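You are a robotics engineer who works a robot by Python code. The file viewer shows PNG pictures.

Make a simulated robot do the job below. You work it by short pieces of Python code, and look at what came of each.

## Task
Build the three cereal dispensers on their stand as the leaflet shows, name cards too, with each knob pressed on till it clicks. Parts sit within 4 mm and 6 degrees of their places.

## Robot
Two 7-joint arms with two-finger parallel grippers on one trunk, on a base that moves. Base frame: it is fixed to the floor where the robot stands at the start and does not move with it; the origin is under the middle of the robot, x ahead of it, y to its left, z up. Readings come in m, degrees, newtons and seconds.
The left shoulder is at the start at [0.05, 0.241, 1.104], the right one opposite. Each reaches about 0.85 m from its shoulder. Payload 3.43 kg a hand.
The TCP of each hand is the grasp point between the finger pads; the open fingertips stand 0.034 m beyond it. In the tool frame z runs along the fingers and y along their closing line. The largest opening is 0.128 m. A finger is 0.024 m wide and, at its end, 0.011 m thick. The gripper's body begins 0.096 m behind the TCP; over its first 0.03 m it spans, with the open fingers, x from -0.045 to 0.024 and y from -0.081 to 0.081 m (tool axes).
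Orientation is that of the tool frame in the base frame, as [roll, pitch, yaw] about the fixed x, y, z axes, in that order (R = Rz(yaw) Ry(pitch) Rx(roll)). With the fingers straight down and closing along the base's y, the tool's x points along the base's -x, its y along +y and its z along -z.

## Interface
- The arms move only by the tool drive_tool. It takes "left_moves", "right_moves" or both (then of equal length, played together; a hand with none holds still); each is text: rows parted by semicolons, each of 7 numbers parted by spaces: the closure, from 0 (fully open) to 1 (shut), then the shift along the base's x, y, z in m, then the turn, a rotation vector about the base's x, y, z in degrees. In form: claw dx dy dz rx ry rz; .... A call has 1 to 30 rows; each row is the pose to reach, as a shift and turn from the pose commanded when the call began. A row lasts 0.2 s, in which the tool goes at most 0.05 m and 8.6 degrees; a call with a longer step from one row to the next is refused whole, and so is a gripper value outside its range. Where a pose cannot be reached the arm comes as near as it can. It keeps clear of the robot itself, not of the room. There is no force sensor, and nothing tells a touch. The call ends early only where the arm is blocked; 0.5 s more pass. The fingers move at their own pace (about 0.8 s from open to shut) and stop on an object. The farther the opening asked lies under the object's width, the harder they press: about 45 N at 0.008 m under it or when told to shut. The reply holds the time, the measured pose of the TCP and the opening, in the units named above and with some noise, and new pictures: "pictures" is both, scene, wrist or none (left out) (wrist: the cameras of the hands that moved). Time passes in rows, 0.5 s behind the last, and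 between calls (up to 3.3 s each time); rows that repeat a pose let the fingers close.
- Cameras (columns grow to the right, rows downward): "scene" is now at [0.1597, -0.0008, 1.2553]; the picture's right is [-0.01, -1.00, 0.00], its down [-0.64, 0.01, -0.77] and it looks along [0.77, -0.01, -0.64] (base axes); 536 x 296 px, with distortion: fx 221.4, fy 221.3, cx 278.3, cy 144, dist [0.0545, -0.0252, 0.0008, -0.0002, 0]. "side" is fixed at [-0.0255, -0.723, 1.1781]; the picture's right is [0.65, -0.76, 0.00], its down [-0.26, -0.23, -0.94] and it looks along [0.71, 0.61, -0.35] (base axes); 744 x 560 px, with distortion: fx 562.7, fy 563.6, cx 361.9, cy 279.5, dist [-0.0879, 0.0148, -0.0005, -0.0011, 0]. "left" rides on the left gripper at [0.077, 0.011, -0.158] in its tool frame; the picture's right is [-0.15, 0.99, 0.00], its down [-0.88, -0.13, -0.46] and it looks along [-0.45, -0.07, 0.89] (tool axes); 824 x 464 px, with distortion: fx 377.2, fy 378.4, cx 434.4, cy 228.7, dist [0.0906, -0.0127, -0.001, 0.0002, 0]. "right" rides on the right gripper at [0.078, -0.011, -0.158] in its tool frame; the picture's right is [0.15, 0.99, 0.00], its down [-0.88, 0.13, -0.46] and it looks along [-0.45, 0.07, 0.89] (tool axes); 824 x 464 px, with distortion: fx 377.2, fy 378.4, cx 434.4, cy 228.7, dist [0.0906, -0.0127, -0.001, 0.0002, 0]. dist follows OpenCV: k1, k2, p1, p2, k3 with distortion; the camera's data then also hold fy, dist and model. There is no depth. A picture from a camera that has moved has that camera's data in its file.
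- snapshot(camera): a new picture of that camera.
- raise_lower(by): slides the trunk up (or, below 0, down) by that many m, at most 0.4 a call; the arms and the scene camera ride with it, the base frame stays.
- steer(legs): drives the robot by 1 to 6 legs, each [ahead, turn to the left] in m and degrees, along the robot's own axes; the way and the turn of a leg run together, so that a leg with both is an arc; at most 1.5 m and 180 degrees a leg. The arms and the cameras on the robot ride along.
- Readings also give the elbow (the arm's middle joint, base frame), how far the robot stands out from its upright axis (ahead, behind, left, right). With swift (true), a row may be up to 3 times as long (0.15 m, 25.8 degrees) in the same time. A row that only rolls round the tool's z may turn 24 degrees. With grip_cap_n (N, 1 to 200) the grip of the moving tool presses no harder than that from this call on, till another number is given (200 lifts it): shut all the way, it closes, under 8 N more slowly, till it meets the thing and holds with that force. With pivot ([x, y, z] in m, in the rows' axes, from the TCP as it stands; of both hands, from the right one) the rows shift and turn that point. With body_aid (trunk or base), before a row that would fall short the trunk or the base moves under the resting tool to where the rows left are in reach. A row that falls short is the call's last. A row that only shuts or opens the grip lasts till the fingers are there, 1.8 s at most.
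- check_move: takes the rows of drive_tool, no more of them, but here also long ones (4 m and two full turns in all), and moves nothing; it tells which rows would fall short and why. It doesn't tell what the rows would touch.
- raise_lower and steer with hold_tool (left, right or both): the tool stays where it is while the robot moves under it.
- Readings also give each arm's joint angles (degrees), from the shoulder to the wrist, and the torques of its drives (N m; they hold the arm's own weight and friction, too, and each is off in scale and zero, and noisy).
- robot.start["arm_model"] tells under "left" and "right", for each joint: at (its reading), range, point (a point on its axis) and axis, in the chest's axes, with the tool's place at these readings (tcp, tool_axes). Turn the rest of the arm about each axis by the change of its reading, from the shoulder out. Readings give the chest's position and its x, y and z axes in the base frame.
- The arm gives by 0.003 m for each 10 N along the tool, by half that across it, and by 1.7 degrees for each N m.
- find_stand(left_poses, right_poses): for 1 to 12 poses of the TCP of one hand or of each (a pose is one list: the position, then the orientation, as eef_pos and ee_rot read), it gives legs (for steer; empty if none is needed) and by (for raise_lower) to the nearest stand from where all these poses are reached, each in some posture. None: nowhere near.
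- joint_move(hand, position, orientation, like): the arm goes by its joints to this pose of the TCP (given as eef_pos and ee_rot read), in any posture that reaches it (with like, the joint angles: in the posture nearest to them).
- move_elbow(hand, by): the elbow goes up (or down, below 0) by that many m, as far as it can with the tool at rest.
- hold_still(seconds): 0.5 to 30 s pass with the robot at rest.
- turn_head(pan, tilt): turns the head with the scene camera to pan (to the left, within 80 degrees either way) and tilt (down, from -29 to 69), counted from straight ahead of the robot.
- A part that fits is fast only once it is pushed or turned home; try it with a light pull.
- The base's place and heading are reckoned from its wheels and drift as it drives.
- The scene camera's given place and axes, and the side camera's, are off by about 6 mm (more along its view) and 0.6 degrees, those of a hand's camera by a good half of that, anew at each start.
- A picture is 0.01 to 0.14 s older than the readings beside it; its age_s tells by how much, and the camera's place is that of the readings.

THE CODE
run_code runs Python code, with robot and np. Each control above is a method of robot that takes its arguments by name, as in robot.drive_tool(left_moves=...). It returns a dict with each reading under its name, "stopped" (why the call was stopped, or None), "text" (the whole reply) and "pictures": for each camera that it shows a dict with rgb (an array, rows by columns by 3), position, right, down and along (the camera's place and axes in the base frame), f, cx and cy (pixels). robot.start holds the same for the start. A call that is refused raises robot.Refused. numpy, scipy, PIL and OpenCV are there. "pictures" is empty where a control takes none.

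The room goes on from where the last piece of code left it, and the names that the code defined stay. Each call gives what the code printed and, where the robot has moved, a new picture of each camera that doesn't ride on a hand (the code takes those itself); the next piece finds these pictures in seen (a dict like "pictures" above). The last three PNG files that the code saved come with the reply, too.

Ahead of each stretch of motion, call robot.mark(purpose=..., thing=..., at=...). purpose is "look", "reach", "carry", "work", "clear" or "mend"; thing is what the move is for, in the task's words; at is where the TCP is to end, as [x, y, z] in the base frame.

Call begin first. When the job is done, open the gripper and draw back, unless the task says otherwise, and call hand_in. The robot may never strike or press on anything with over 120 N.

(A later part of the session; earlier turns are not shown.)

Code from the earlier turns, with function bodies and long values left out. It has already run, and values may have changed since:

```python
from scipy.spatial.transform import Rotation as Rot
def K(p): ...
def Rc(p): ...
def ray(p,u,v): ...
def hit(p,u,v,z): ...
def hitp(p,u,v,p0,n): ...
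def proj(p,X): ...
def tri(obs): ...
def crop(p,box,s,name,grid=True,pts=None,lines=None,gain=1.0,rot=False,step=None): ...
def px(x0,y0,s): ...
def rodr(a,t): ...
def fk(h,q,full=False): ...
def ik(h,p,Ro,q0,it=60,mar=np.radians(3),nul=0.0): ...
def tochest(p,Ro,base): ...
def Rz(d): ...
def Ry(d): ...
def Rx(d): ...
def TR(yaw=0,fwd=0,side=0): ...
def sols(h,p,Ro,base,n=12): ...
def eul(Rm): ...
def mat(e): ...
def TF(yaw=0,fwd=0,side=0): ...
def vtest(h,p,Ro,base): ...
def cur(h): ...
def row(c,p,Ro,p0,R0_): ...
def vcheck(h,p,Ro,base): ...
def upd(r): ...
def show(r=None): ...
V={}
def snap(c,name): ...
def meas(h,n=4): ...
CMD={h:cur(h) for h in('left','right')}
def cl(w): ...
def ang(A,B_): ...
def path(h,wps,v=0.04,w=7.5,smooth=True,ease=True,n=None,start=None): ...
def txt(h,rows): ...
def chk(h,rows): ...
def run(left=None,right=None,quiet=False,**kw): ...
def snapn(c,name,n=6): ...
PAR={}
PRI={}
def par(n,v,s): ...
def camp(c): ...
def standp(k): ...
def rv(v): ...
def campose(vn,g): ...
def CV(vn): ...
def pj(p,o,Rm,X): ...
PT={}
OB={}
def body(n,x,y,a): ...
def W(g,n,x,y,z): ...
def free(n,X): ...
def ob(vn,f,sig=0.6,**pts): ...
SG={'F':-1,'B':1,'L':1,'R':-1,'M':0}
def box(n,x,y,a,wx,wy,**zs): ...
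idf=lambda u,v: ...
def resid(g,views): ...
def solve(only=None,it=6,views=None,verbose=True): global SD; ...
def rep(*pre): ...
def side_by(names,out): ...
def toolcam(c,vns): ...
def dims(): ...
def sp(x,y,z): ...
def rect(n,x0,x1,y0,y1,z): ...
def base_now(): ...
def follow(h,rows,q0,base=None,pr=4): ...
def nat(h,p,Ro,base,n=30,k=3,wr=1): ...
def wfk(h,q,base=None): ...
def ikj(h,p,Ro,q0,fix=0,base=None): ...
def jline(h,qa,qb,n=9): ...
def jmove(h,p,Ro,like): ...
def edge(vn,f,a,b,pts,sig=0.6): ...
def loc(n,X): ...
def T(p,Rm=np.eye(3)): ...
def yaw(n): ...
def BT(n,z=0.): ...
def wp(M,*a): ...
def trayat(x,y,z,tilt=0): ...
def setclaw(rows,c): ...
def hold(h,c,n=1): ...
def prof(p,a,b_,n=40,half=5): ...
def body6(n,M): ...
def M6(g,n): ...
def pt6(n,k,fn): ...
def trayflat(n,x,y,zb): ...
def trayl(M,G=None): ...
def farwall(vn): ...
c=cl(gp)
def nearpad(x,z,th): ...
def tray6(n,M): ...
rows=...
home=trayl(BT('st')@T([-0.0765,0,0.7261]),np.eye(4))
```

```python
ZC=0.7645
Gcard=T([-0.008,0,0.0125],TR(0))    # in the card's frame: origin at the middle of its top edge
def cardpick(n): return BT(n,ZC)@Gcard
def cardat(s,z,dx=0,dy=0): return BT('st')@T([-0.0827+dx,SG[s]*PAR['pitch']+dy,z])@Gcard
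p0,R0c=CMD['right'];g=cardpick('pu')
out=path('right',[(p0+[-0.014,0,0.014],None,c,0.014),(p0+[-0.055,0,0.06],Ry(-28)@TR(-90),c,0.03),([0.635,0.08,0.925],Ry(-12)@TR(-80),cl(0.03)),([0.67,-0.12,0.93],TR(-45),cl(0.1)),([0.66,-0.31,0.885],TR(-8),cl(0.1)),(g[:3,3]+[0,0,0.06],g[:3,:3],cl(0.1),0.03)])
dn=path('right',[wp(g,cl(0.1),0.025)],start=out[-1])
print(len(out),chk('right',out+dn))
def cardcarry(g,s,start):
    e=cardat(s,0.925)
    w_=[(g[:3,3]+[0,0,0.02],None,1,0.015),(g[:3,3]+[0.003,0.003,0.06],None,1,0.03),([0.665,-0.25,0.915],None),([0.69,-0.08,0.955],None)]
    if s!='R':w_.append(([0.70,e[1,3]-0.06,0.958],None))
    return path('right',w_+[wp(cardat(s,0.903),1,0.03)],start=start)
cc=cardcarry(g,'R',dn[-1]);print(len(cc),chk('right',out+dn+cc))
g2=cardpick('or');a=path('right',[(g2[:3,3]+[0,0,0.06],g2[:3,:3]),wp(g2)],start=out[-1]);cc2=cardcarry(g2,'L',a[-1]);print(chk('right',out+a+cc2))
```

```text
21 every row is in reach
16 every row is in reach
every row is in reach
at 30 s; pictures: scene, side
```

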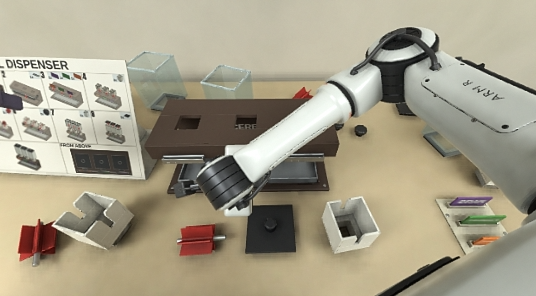

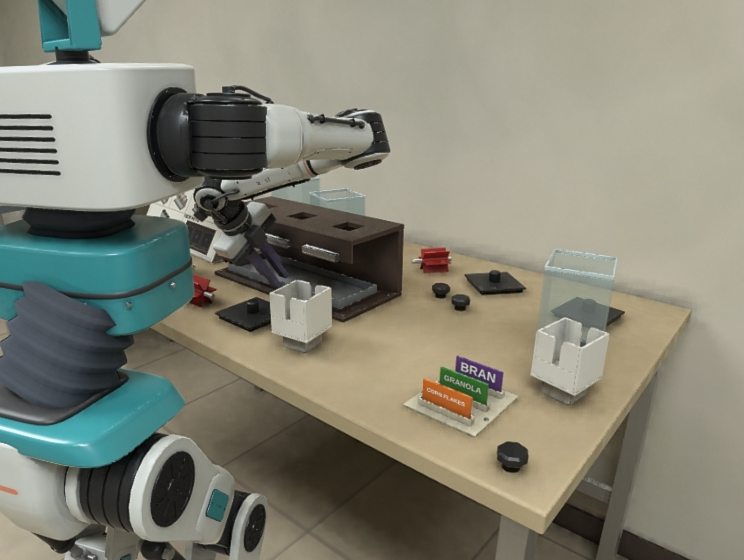

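```python
def bx(M,x,y,z): return (M@T([np.mean(x),np.mean(y),np.mean(z)]),np.array([x[1]-x[0],y[1]-y[0],z[1]-z[0]])/2)
def grid3(x,y,z,d=0.008):
    ax=[np.linspace(a,b,max(2,int(np.ceil((b-a)/d))+1)) for a,b in(x,y,z)];G=np.stack(np.meshgrid(*ax,indexing='ij'),-1)
    m=np.ones(G.shape[:3],bool);m[1:-1,1:-1,1:-1]=False;return G[m]
HB=np.vstack([grid3((-.024,.024),(-.067,.067),(-.152,-.096)),grid3((-.046,-.024),(-.022,.022),(-.145,-.098)),grid3((-.038,.038),(-.038,.038),(-.28,-.152),.012),grid3((.03,.105),(-.03,.03),(-.2,-.148),.012)])
FI=np.vstack([grid3((-.012,.012),(0,.011),(0,.035),.005),grid3((-.012,.012),(0,.017),(-.096,0),.006)])
def handpts(c):
    w=(1-c)*0.128/2;a=FI+[0,w,0];return np.vstack([a,a*[1,-1,1]]),HB
SC={}
I4=np.eye(4);ZT=0.719
SC['table']=[bx(I4,(0.47,1.21),(-0.567,0.884),(0.69,ZT))]
SC['wall']=[bx(I4,(1.25,1.4),(-2,2),(0,2))]
Ms=BT('st')
SC['stand']=[bx(Ms,(-.0752,.09),(-.21,.21),(.868,.8794)),bx(Ms,(-.0752,-.07),(-.21,.21),(.835,.8794)),bx(Ms,(.078,.09),(-.21,.21),(.72,.8794)),bx(Ms,(-.098,.09),(-.21,.21),(.72,.727)),bx(Ms,(-.082,.048),(-.186,.186),(.72,.748))]+[bx(Ms,(-.089,-.075),(k*.1352-.045,k*.1352+.045),(.834,.849)) for k in(-1,0,1)]
lb=np.array(PT['leaf_BR'](PAR));lt=np.array(PT['leaf_TL'](PAR));print(lb,lt)
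SC['leaflet']=[bx(T(lb,Rz(-3)@Ry(33)),(-0.002,0.008),(-0.003,0.43),(0,0.315)),bx(T(lb,Rz(-3)),(0,0.2),(0,0.43),(-0.005,0.03))]
def hous(M): return [bx(M,(-.0378,.0378),(-.0378,.0378),(0,.0748)),bx(M,(-.024,.024),(-.024,.024),(-.03,0))]
for n in('H1','H2','H3'):SC[n]=hous(BT(n,PAR['Hb']))
def hopp(M): return [bx(M,(-.053,.053),(-.053,.053),(-.169,0))]
for n in('hop1','hop2','hop3'):SC[n]=hopp(BT(n,PAR['pz']))
def lidb(M): return [bx(M,(-.0534,.0534),(-.0534,.0534),(-.012,0.001)),bx(M,(-.013,.013),(-.013,.013),(0,.022))]
SC['lid1']=lidb(BT('lid1b',.731));SC['lid3']=lidb(BT('lid3',.731));SC['lid2']=lidb(T([1.075,-0.172,.731],Rz(30)))
def wheelb(M): return [bx(M,(-.031,.031),(-.031,.031),(-.028,.028)),bx(M,(-.055,.04),(-.005,.005),(-.005,.005))]
SC['W1']=wheelb(T([0.585,0.577,.747],Rz(17)));SC['W2']=wheelb(T([0.58,0.253,.747],Rz(90)));SC['W3']=wheelb(T([1.072,-0.006,.747],Rz(-37)))
for n in('knob1','knob2','knob3'):q=PT[n](PAR);SC[n]=[bx(T([q[0],q[1],0]),(-.02,.02),(-.02,.02),(.72,.745))]
def cardb(M): return [bx(M,(-.002,.002),(-.04,.04),(-.041,0))]
for n in('or','gr','pu'):SC[n]=cardb(BT(n,ZC))
SC['rack']=[bx(I4,(.548,.678),(-.43,-.31),(.72,.733))]
def sdist(X,b):
    M,h=b;q=np.abs((X-M[:3,3])@M[:3,:3])-h;return (np.linalg.norm(np.maximum(q,0),axis=1)+np.minimum(q.max(1),0)).min()
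def clear(rows,skip=(),load=None,thr=0.015,h=None,width=None):
    res={}
    rr=[]
    for i,r_ in enumerate(rows):
        if i: rr.append((i-.5,((r_[0]+rows[i-1][0])/2,(r_[1]+rows[i-1][1])/2,Rot.from_matrix([r_[2],rows[i-1][2]]).mean().as_matrix())))
        rr.append((i,r_))
    for i,(c,p,Ro) in rr:
        F,Hh=handpts(c if width is None else cl(width));sets={'fing':F,'body':Hh}
        if load is not None: sets['load']=load
        for sn,X in sets.items():
            Xw=X@Ro.T+p
            for n,bs in SC.items():
                if n in skip: continue
                d=min(sdist(Xw,b) for b in bs)
                if d<thr and d<res.get((sn,n),(9,))[0]:res[(sn,n)]=(d,i)
    print('clear:',', '.join('%s-%s %.1f@%.1f'%(*k,v[0]*1e3,v[1]) for k,v in res.items()) or 'all > %d mm'%(thr*1e3))
def loadpts(boxes,G):
    Gi=np.linalg.inv(G);X=np.vstack([grid3(*[(-a,a) for a in h],0.008)@M[:3,:3].T+M[:3,3] for M,h in boxes]);return X@Gi[:3,:3].T+Gi[:3,3]
clear(out+dn,thr=0.025);LC=loadpts(cardb(I4),Gcard);clear(cc,skip=['pu'],load=LC,width=0.08)
```

```text
[0.7423 0.44   0.7257] [0.924  0.851  0.9855]
clear: fing-table 23.0@24.0, fing-stand -0.1@0.0, fing-pu 10.0@22.5, fing-rack 9.0@24.0
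clear: fing-rack 14.9@0.0, load-table 10.4@0.0, load-rack -3.6@0.0, load-stand 5.5@15.0, fing-stand 3.7@15.0
at 30 s; pictures: none, as the robot has not moved
```

```python
robot.mark(purpose='reach',thing='name card BRAN (purple)',at=list(map(float,g[:3,3])))
run(right=out)
snapn('right','R13',3);snapn('scene','S10',4)
crop(CV('R13'),(290,0,590,200),5,'a.png',gain=1.1,pts=[PT[k](PAR) for k in PT if k.startswith(('pu_','gr_','or_','rack'))])
crop(CV('S10'),(135,135,345,215),7.5,'b.png',gain=1.2,grid=False,pts=np.concatenate(home))
```

```text
right at [ 0.6514 -0.3686  0.8355] err mm [ 0.7  0.3 -1.5] deg [ 0.1  0.2 -0.1] w 0.1005 q [89.6, 124.8, -94.5, 119.8, -92.0, 85.8, -160.6] t 35.1
at 35 s; pictures: scene, side, S10.png, a.png, b.png
```

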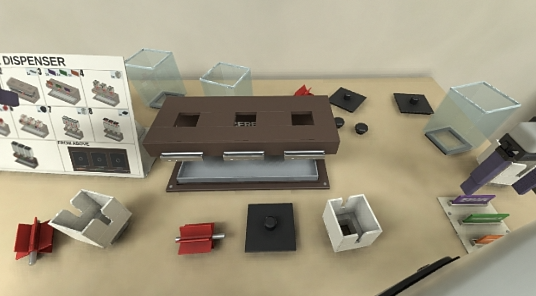

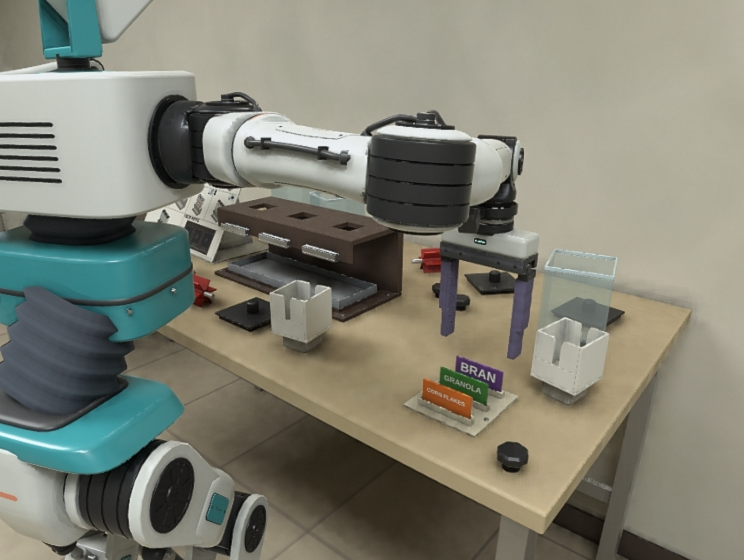

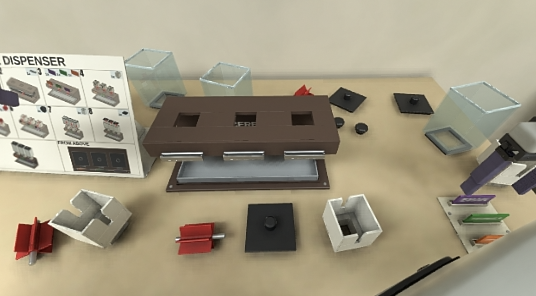

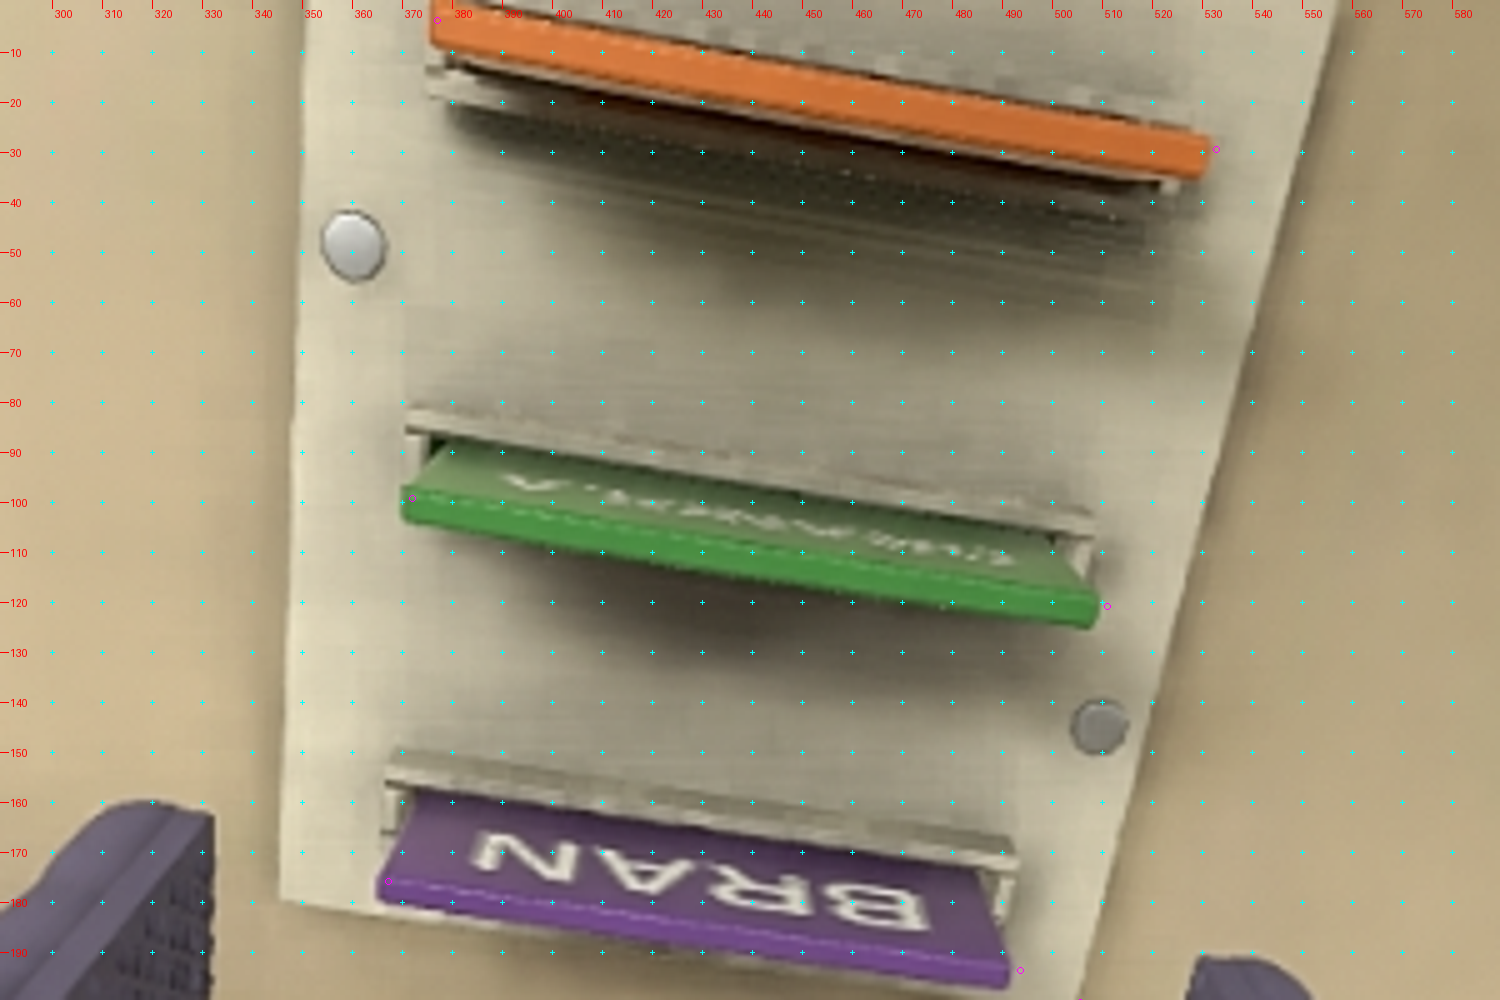

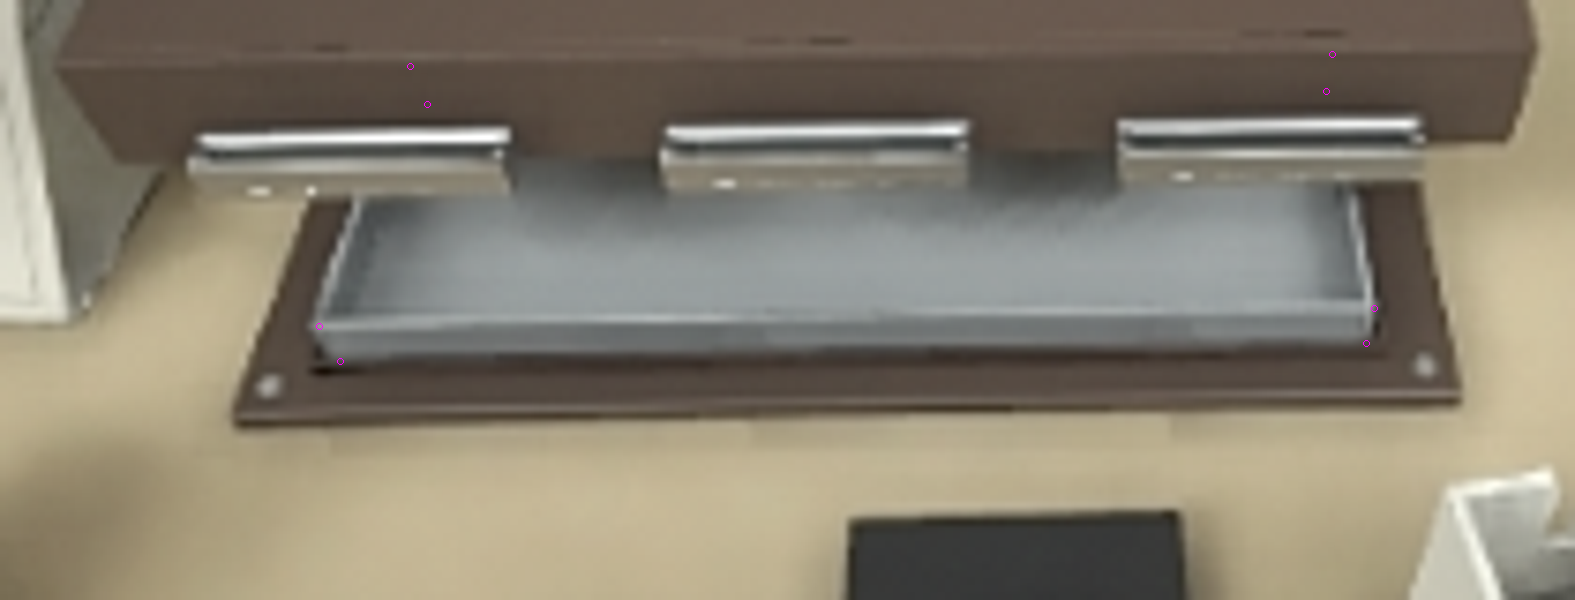

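```python
ob('R13',px(290,0,5),or_TR=(430,22),or_TL=(1209,157),gr_TR=(401,502),gr_TL=(1098,612),pu_TR=(377,887),pu_TL=(1010,974))
def relax():
    for n in PRI:
        if n.split('.')[0] in V and '.t' in n: PRI[n]=(0,0.0006)
relax();solve(verbose=False);rep('right','st','or','gr','pu');print(PAR['cz'],PAR['zs'],PAR['cz1'])
g=cardpick('pu')
run(right=path('right',[wp(g,cl(0.1),0.022)]))
run(right=hold('right',1.,2),grip_cap_n=20)
snapn('right','R14',3)
def cardl(G=None):
    Gi=np.linalg.inv(Gcard if G is None else G)
    return [[(Gi@[x,y,z,1])[:3] for y,z in[(-.04,0),(.04,0),(.04,-.041),(-.04,-.041),(-.04,0)]] for x in(-.002,.002)]
def TC(vn):
    q=CV('TR' if V[vn]['cam']=='right' else 'TL');q['rgb']=V[vn]['rgb'];return q
crop(TC('R14'),(290,90,590,290),5,'a.png',gain=1.1,lines=cardl(),grid=False)
```

```text
right .t0=2.28(0.28) .r0=0.10(0.07) .t1=-1.62(0.39) .r1=-0.03(0.06) .t2=6.66(1.02) .r2=-0.16(0.06)
st .x=800.41(0.41) .y=162.19(0.35) .a=0.32(0.06)
or .x=568.66(0.54) .y=-369.70(0.47) .a=0.39(0.25)
gr .x=613.75(0.51) .y=-369.54(0.43) .a=0.31(0.22)
pu .x=658.83(0.51) .y=-369.30(0.44) .a=0.36(0.19)
0.7644092392070224 0.8793563246819597 0.8487528080170073
right at [ 0.6508 -0.3695  0.7762] err mm [-0.  -0.1 -0.8] deg [ 0.2  0.2 -0.2] w 0.1005 q [87.3, 122.5, -104.8, 117.6, -96.6, 74.4, -159.8] t 36.4
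right at [ 0.6507 -0.3696  0.7759] err mm [-0.1 -0.2 -1.1] deg [0.2 0.2 0.1] w 0.0789 q [87.2, 122.5, -104.8, 117.6, -96.5, 74.3, -160.2] t 38.3
at 38 s; pictures: scene, side, R14.png, a.png
```

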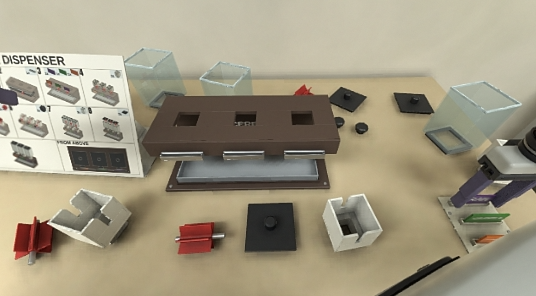

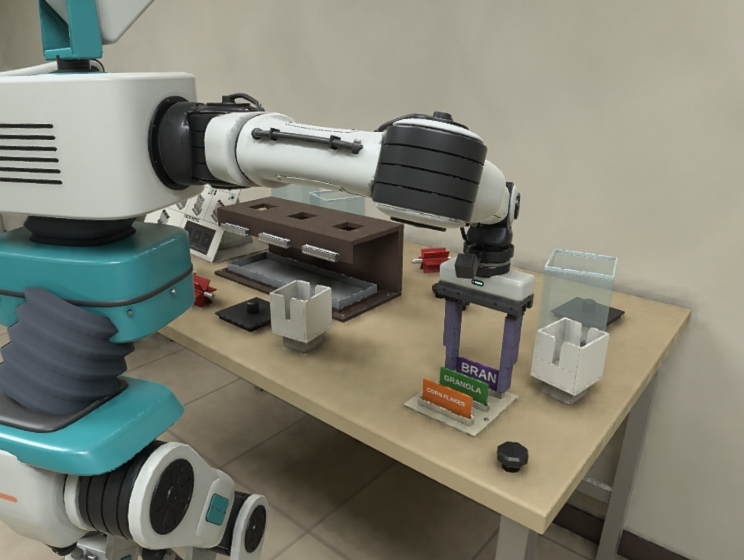

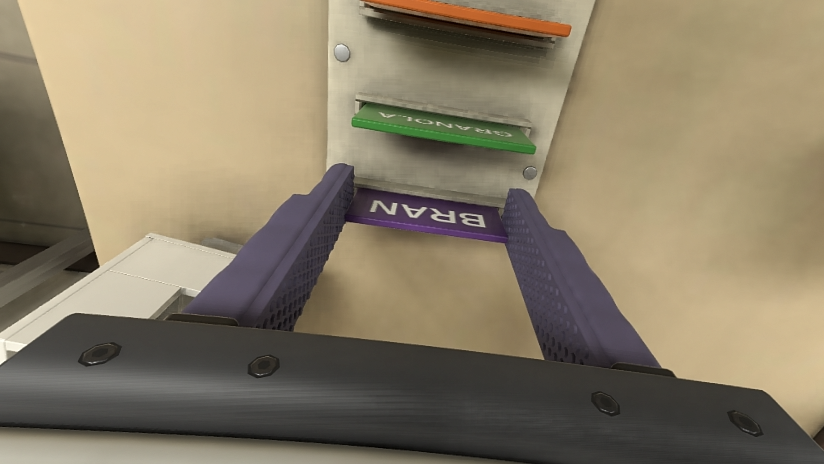

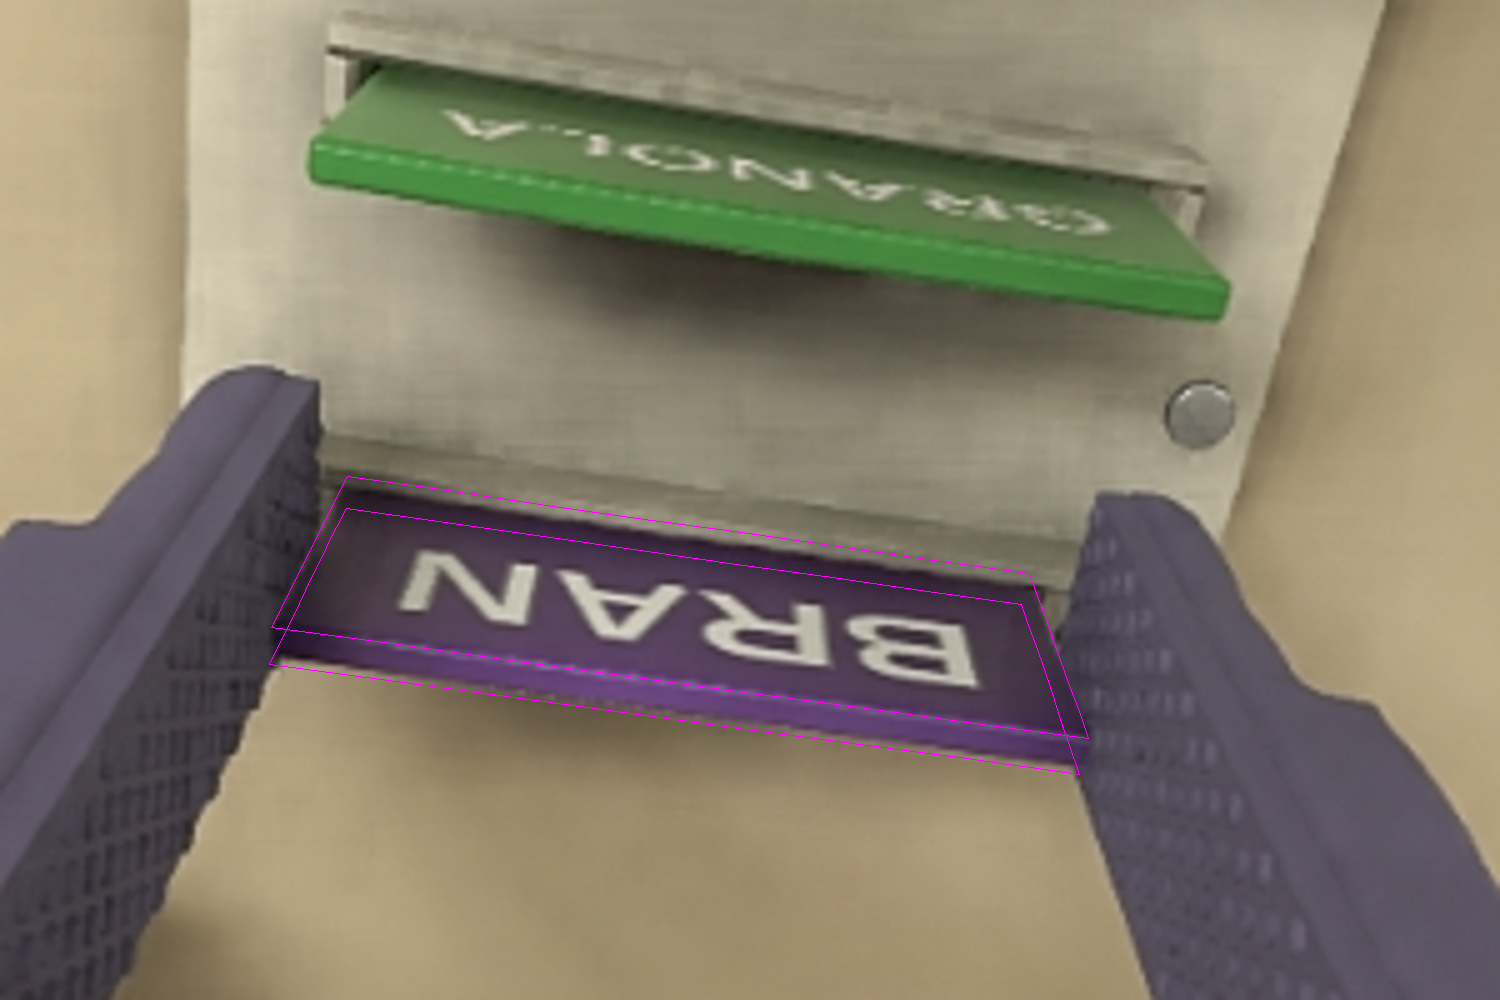

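```python
robot.mark(purpose='carry',thing='name card BRAN (purple)',at=list(map(float,cardat('R',0.878)[:3,3])))
def cardcarry(g,s):
    e=cardat(s,0.925)
    w_=[(g[:3,3]+[0,0,0.02],None,1,0.015),(g[:3,3]+[0.003,0.003,0.06],None,1,0.03),([0.665,-0.25,0.905],None),([0.68,-0.10,0.94],None)]
    if s!='R':w_.append(([0.685,e[1,3]-0.07,0.95],None))
    return path('right',w_+[(e[:3,3]+[-0.008,-0.004,0],e[:3,:3],1,0.035),wp(cardat(s,0.897),1,0.018)])
cc=cardcarry(g,'R');print(len(cc),chk('right',cc));clear(cc,skip=['pu','rack','table'],load=LC,width=0.08)
run(right=cc)
snapn('right','R15',4)
def holderl(s):
    y=SG[s]*PAR['pitch'];return [rect('st',PAR['cx0'],PAR['cx1'],y-PAR['cl'],y+PAR['cl'],PAR['cz1']),[W(PAR,'st',PAR['cx0'],y+k*PAR['cl'],PAR['cz0']) for k in(-1,1)]]
crop(TC('R15'),(320,140,540,270),7,'a.png',gain=1.3,lines=cardl(),grid=False)
crop(CV('R15'),(320,140,540,270),7,'b.png',gain=1.3,lines=holderl('R'),grid=False)
crop(CV('R15'),(0,0,824,464),1.5,'c.png',gain=1.2,grid=False,pts=[PT[k](PAR) for k in PT if k.startswith(('hole','st_','cM','screw','base','fas'))])
```

```text
17 every row is in reach
clear: load-stand 5.4@16.0, fing-stand 3.4@16.0
right at [0.7094 0.0268 0.9094] err mm [-1.1  0.3 -0.1] deg [ 0.1 -0.1  0.2] w 0.0789 q [89.1, 52.5, -80.5, 116.3, -86.6, 98.0, -91.9] t 42.7
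at 43 s; pictures: scene, side, a.png, b.png, c.png
```

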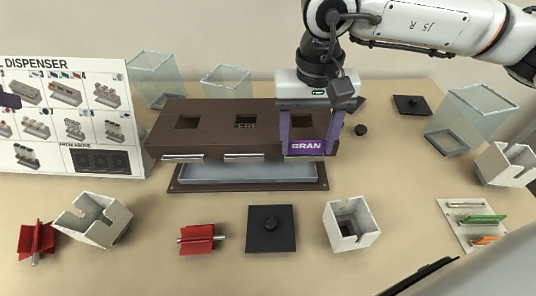

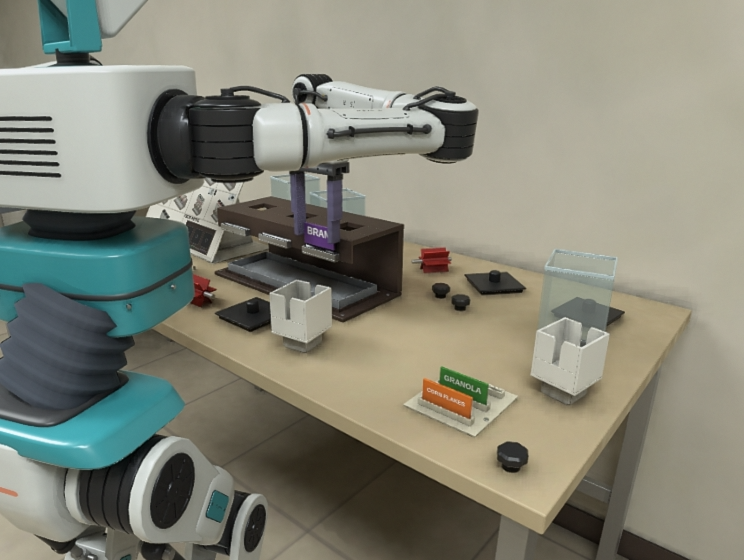

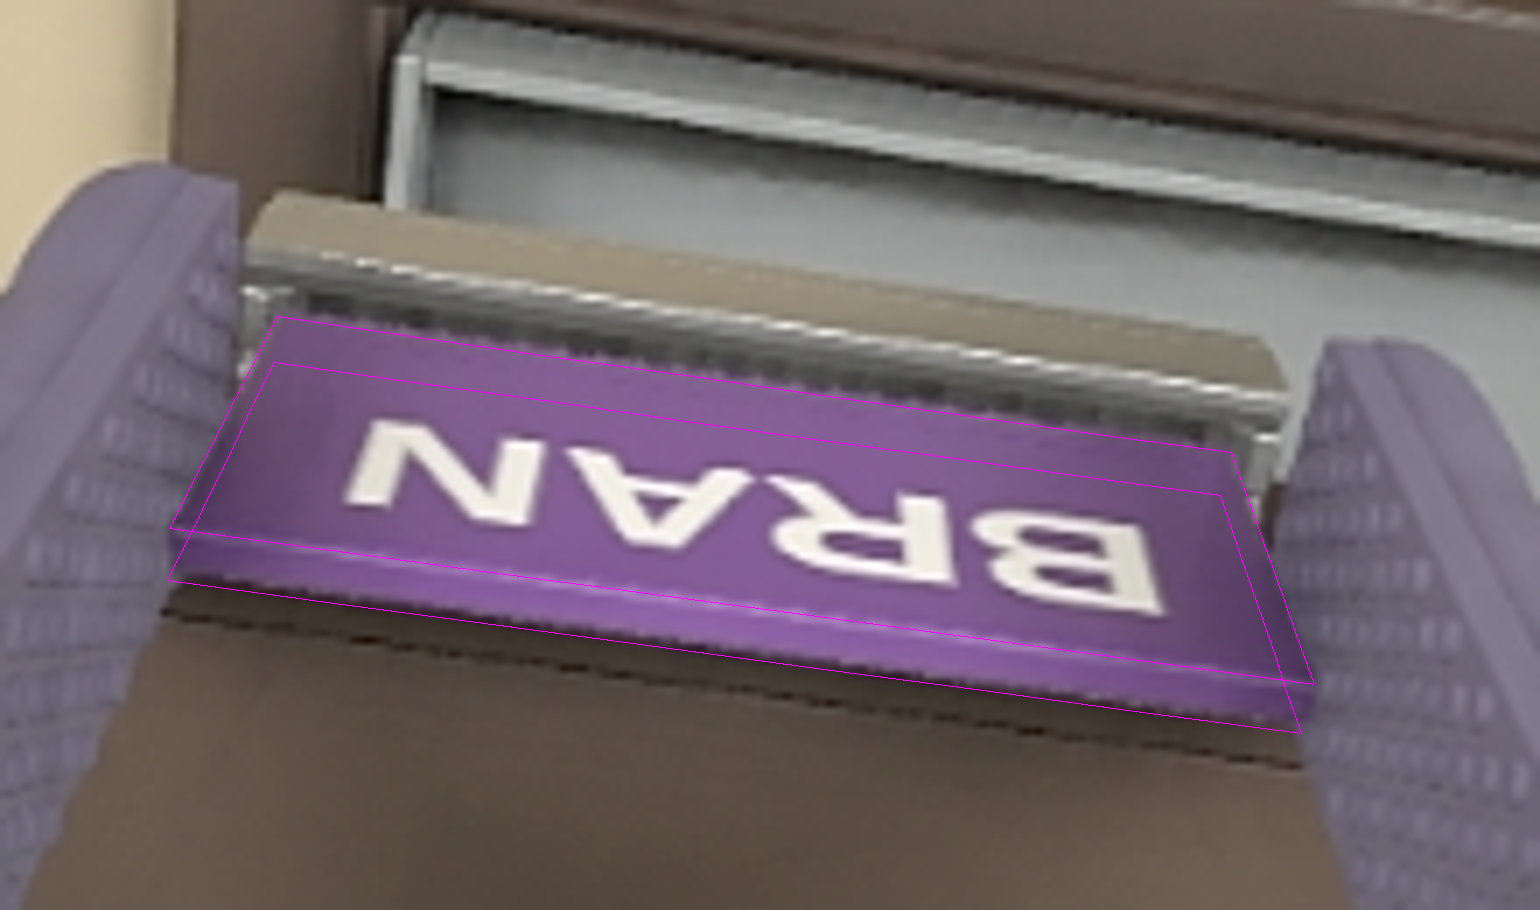

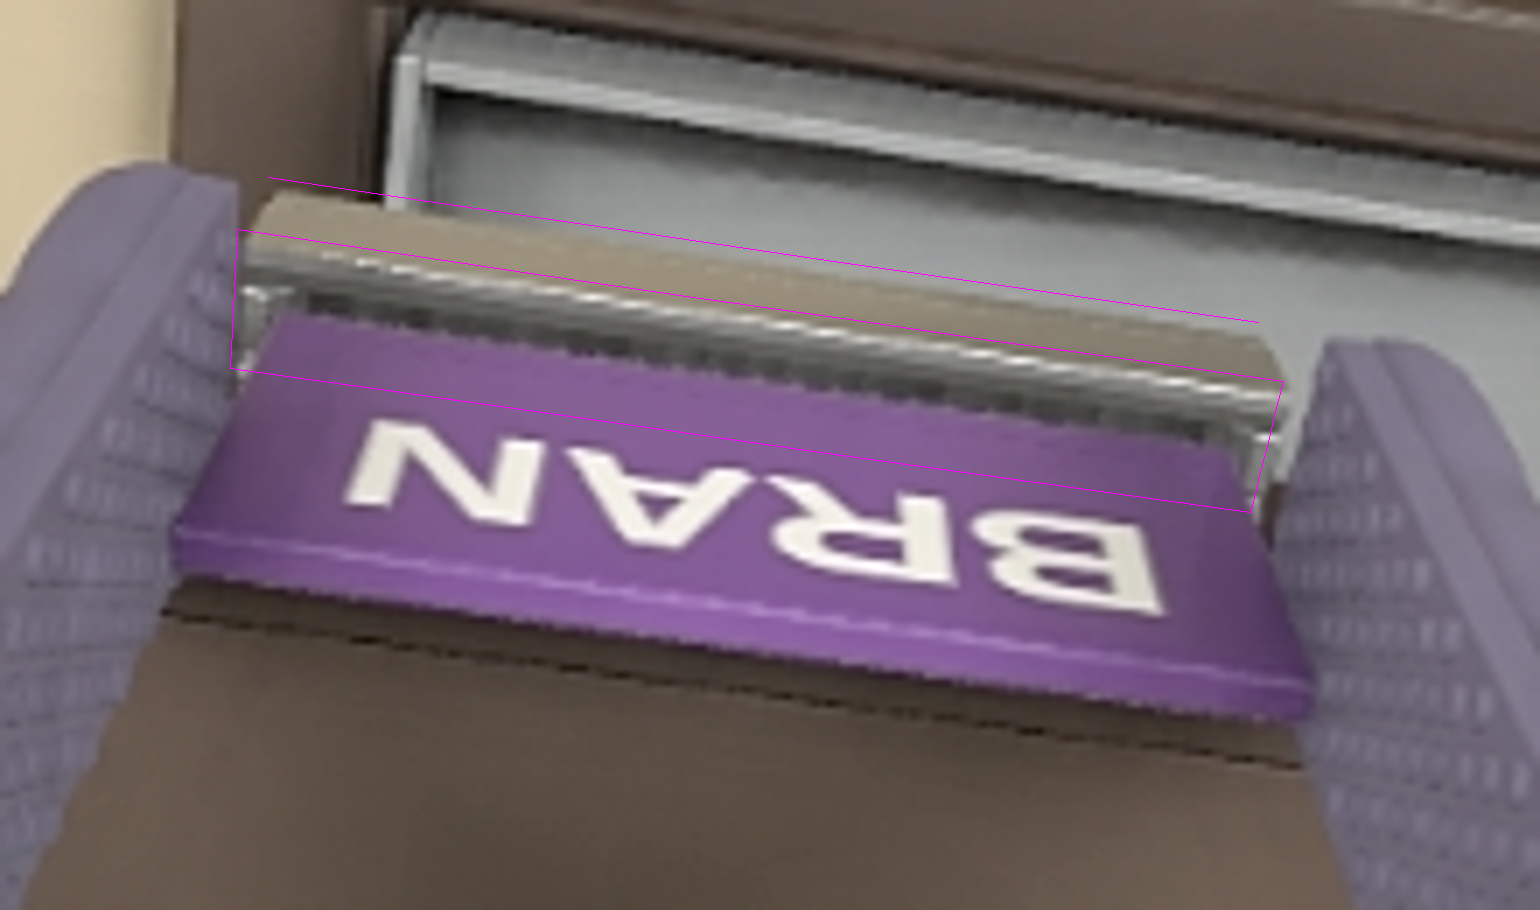

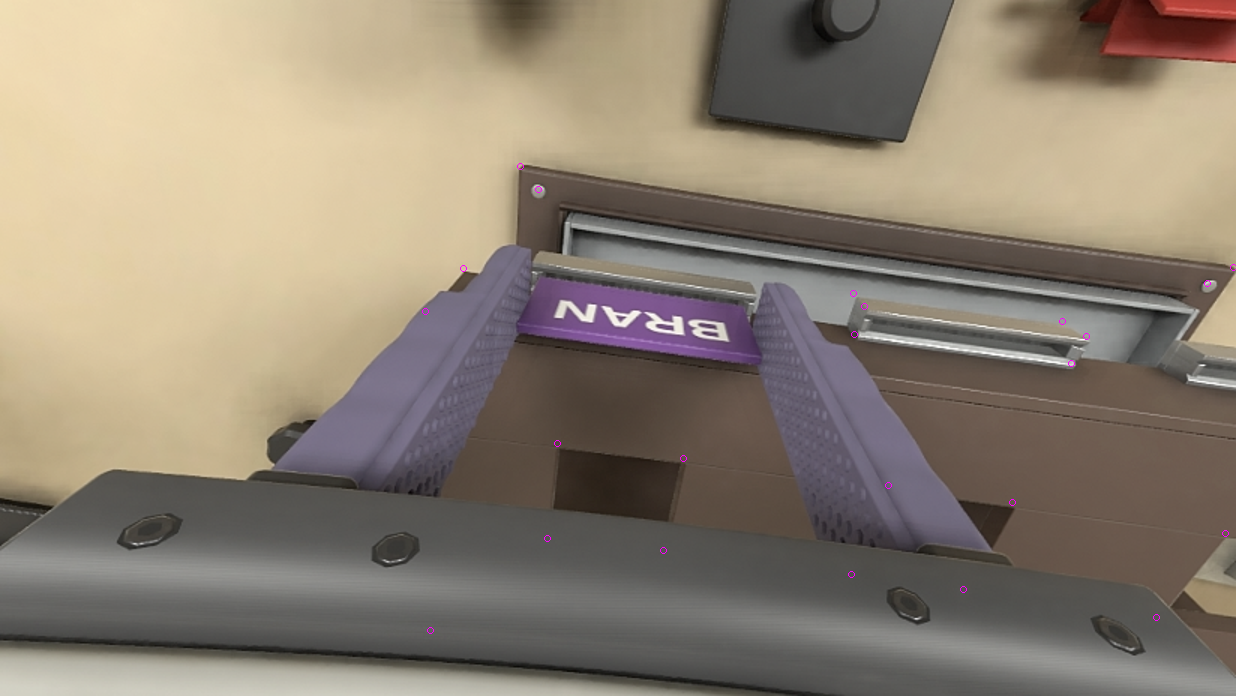

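```python
def toolpose(vn):
    o,Rm=campose(vn,PAR);ot,Rt=campose('TR' if V[vn]['cam']=='right' else 'TL',PAR);return T(o,Rm)@np.linalg.inv(T(ot,Rt))
def ob(vn,f,sig=0.6,**pts):
    if V[vn]['cam']!='side':
        for i in range(3): par(f'{vn}.t{i}',0,0.0007);par(f'{vn}.r{i}',0,0.0015)
    for k,q in pts.items():
        assert k in PT,k
        OB.setdefault(vn,{})[k]=(*f(*q[:2]),sig*(q[2] if len(q)>2 else 1))
def dev(vn):
    h=V[vn]['cam'];M=toolpose(vn);d=M[:3,3]-CMD[h][0];print('true - commanded mm',(d*1e3).round(1),'deg',np.degrees(Rot.from_matrix(M[:3,:3]@CMD[h][1].T).as_rotvec()).round(2));return d
crop(CV('R15'),(290,95,480,350),5,'a.png',gain=1.6)
crop(CV('R15'),(550,160,824,370),5,'b.png',gain=1.5)
```

```text
at 43 s; pictures: a.png, b.png
```

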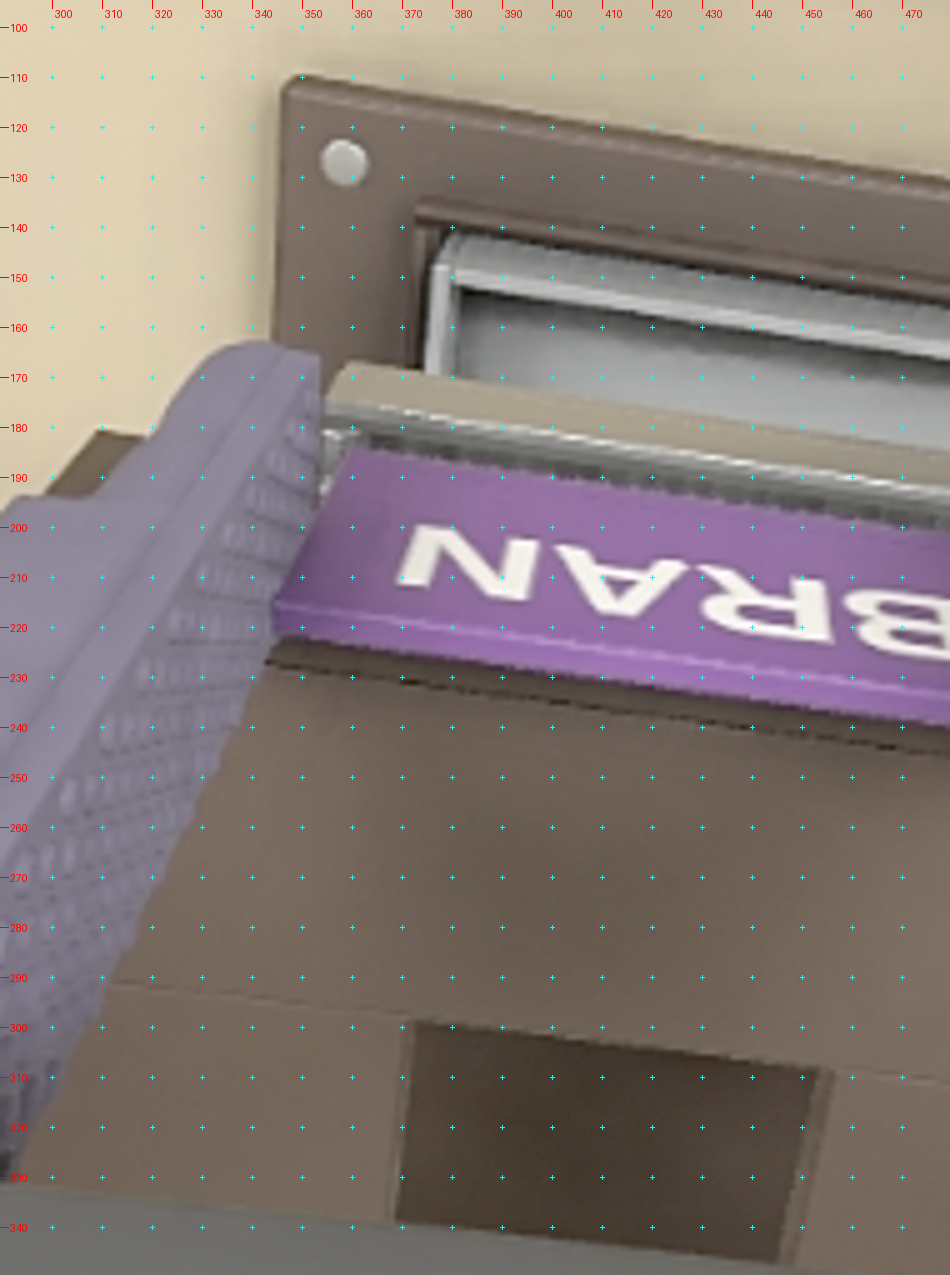

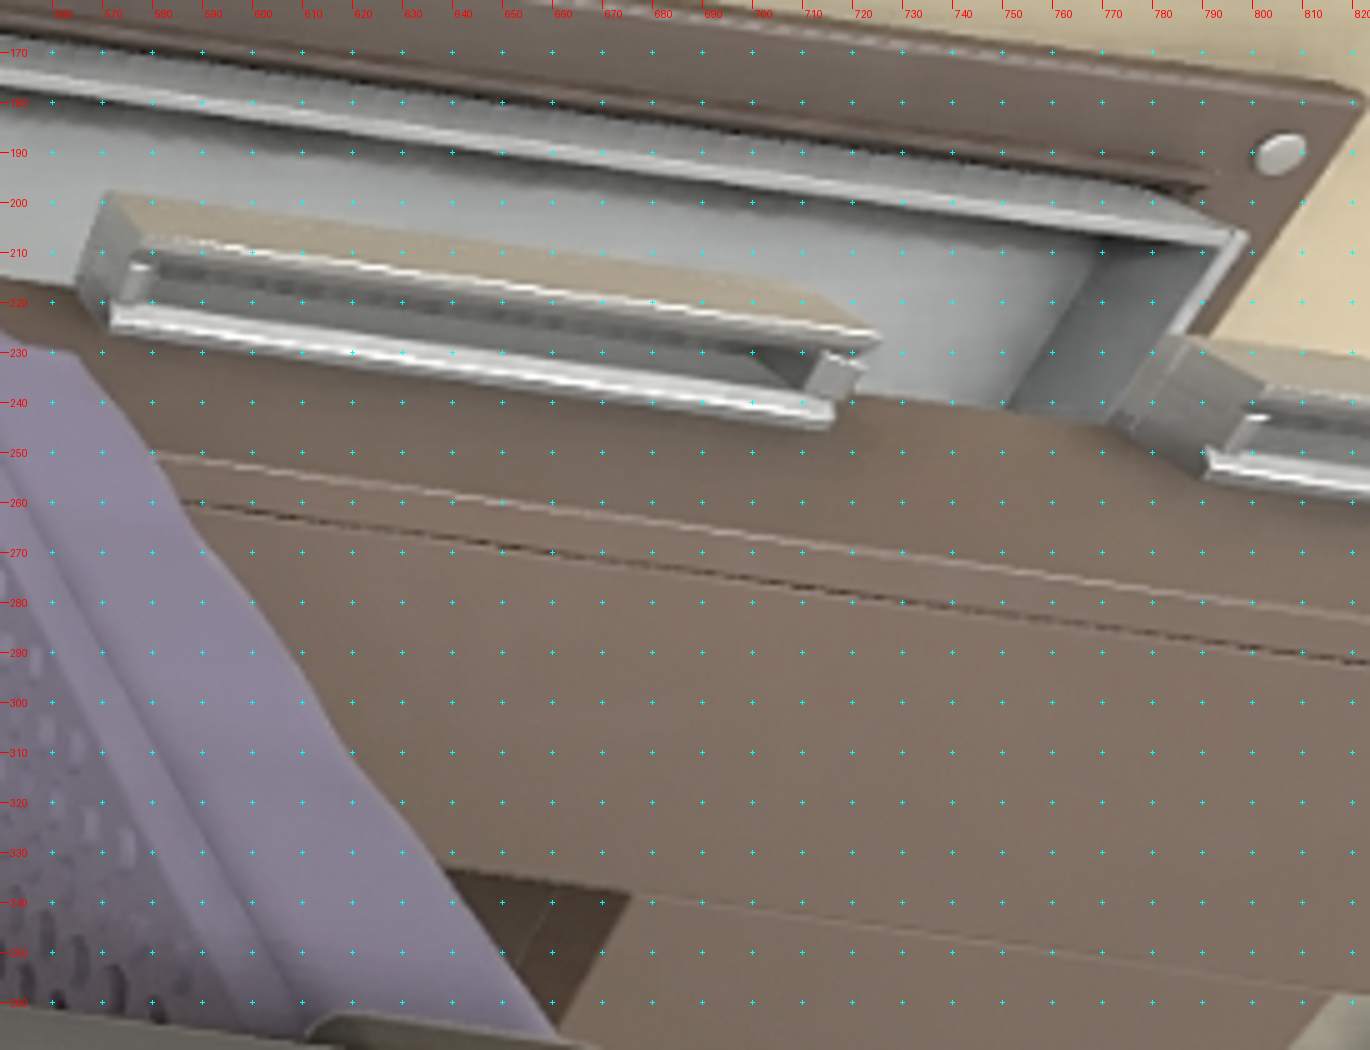

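```python
ob('R15',px(290,95,5),screwFR=(345,163),fasR=(97,430),holeR_FR=(405,1019),holeR_FL=(836,1071),cR_FBR=(346,361),rimR=(414,217))
ob('R15',px(550,160,5),screwFL=(1282,154),cM_FBR=(105,190),cM_FBL=(812,285),cM_FTR=(143,238),cM_FTL=(880,332),cM_BTR=(110,330),cM_BTL=(831,430),holeM_FL=(633,894),cL_FBR=(1183,335),cL_BTR=(1205,478))
ob('R15',px(320,140,7),cR_FBL=(1258,337),cR_FTL=(1290,394))
solve(verbose=False);print(np.abs(resid(PAR,['R15'])).max());rep('right','st');print({k:round(PAR[k]*1e3,1) for k in('zs','cx0','cx1','cz1','cz0','xf','hh','pitch')})
d=dev('R15')
M=np.linalg.inv(BT('st'))@toolpose('R15')@np.linalg.inv(Gcard);print('card top in stand frame',M[:3,3],'slot x',(PAR['cx0']+PAR['cx1'])/2)
```

```text
4.829335933691823
right .t0=2.22(0.26) .r0=0.10(0.07) .t1=-1.65(0.39) .r1=-0.01(0.06) .t2=6.55(1.00) .r2=-0.16(0.06)
st .x=800.61(0.39) .y=162.37(0.32) .a=0.31(0.06)
{'zs': np.float64(879.6), 'cx0': np.float64(-89.1), 'cx1': np.float64(-76.4), 'cz1': np.float64(849.0), 'cz0': np.float64(834.7), 'xf': np.float64(-75.3), 'hh': np.float64(25.4), 'pitch': np.float64(135.3)}
true - commanded mm [-1.  -0.6  0.1] deg [0.02 0.09 0.1 ]
card top in stand frame [-0.0839 -0.136   0.8971] slot x -0.08274594887027642
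at 43 s; pictures: none, as the robot has not moved
```

```python
def cardin(s,d):
    a=cardat(s,0.892);b_=cardat(s,0.879);dd=np.array([d[0],d[1],0])
    run(right=path('right',[(a[:3,3]-dd,a[:3,:3],1,0.005),(b_[:3,3]-dd,b_[:3,:3],1,0.005)],ease=False))
cardin('R',d)
snapn('right','R16',3)
crop(TC('R16'),(320,140,540,270),7,'a.png',gain=1.3,lines=cardl(),grid=False)
```

```text
right at [0.711  0.0264 0.8916] err mm [-0.7 -0.7  0.1] deg [0.1 0.  0.2] w 0.0789 q [87.1, 52.6, -81.5, 116.2, -88.8, 96.2, -92.4] t 43.8
at 44 s; pictures: scene, side, R16.png, a.png
```

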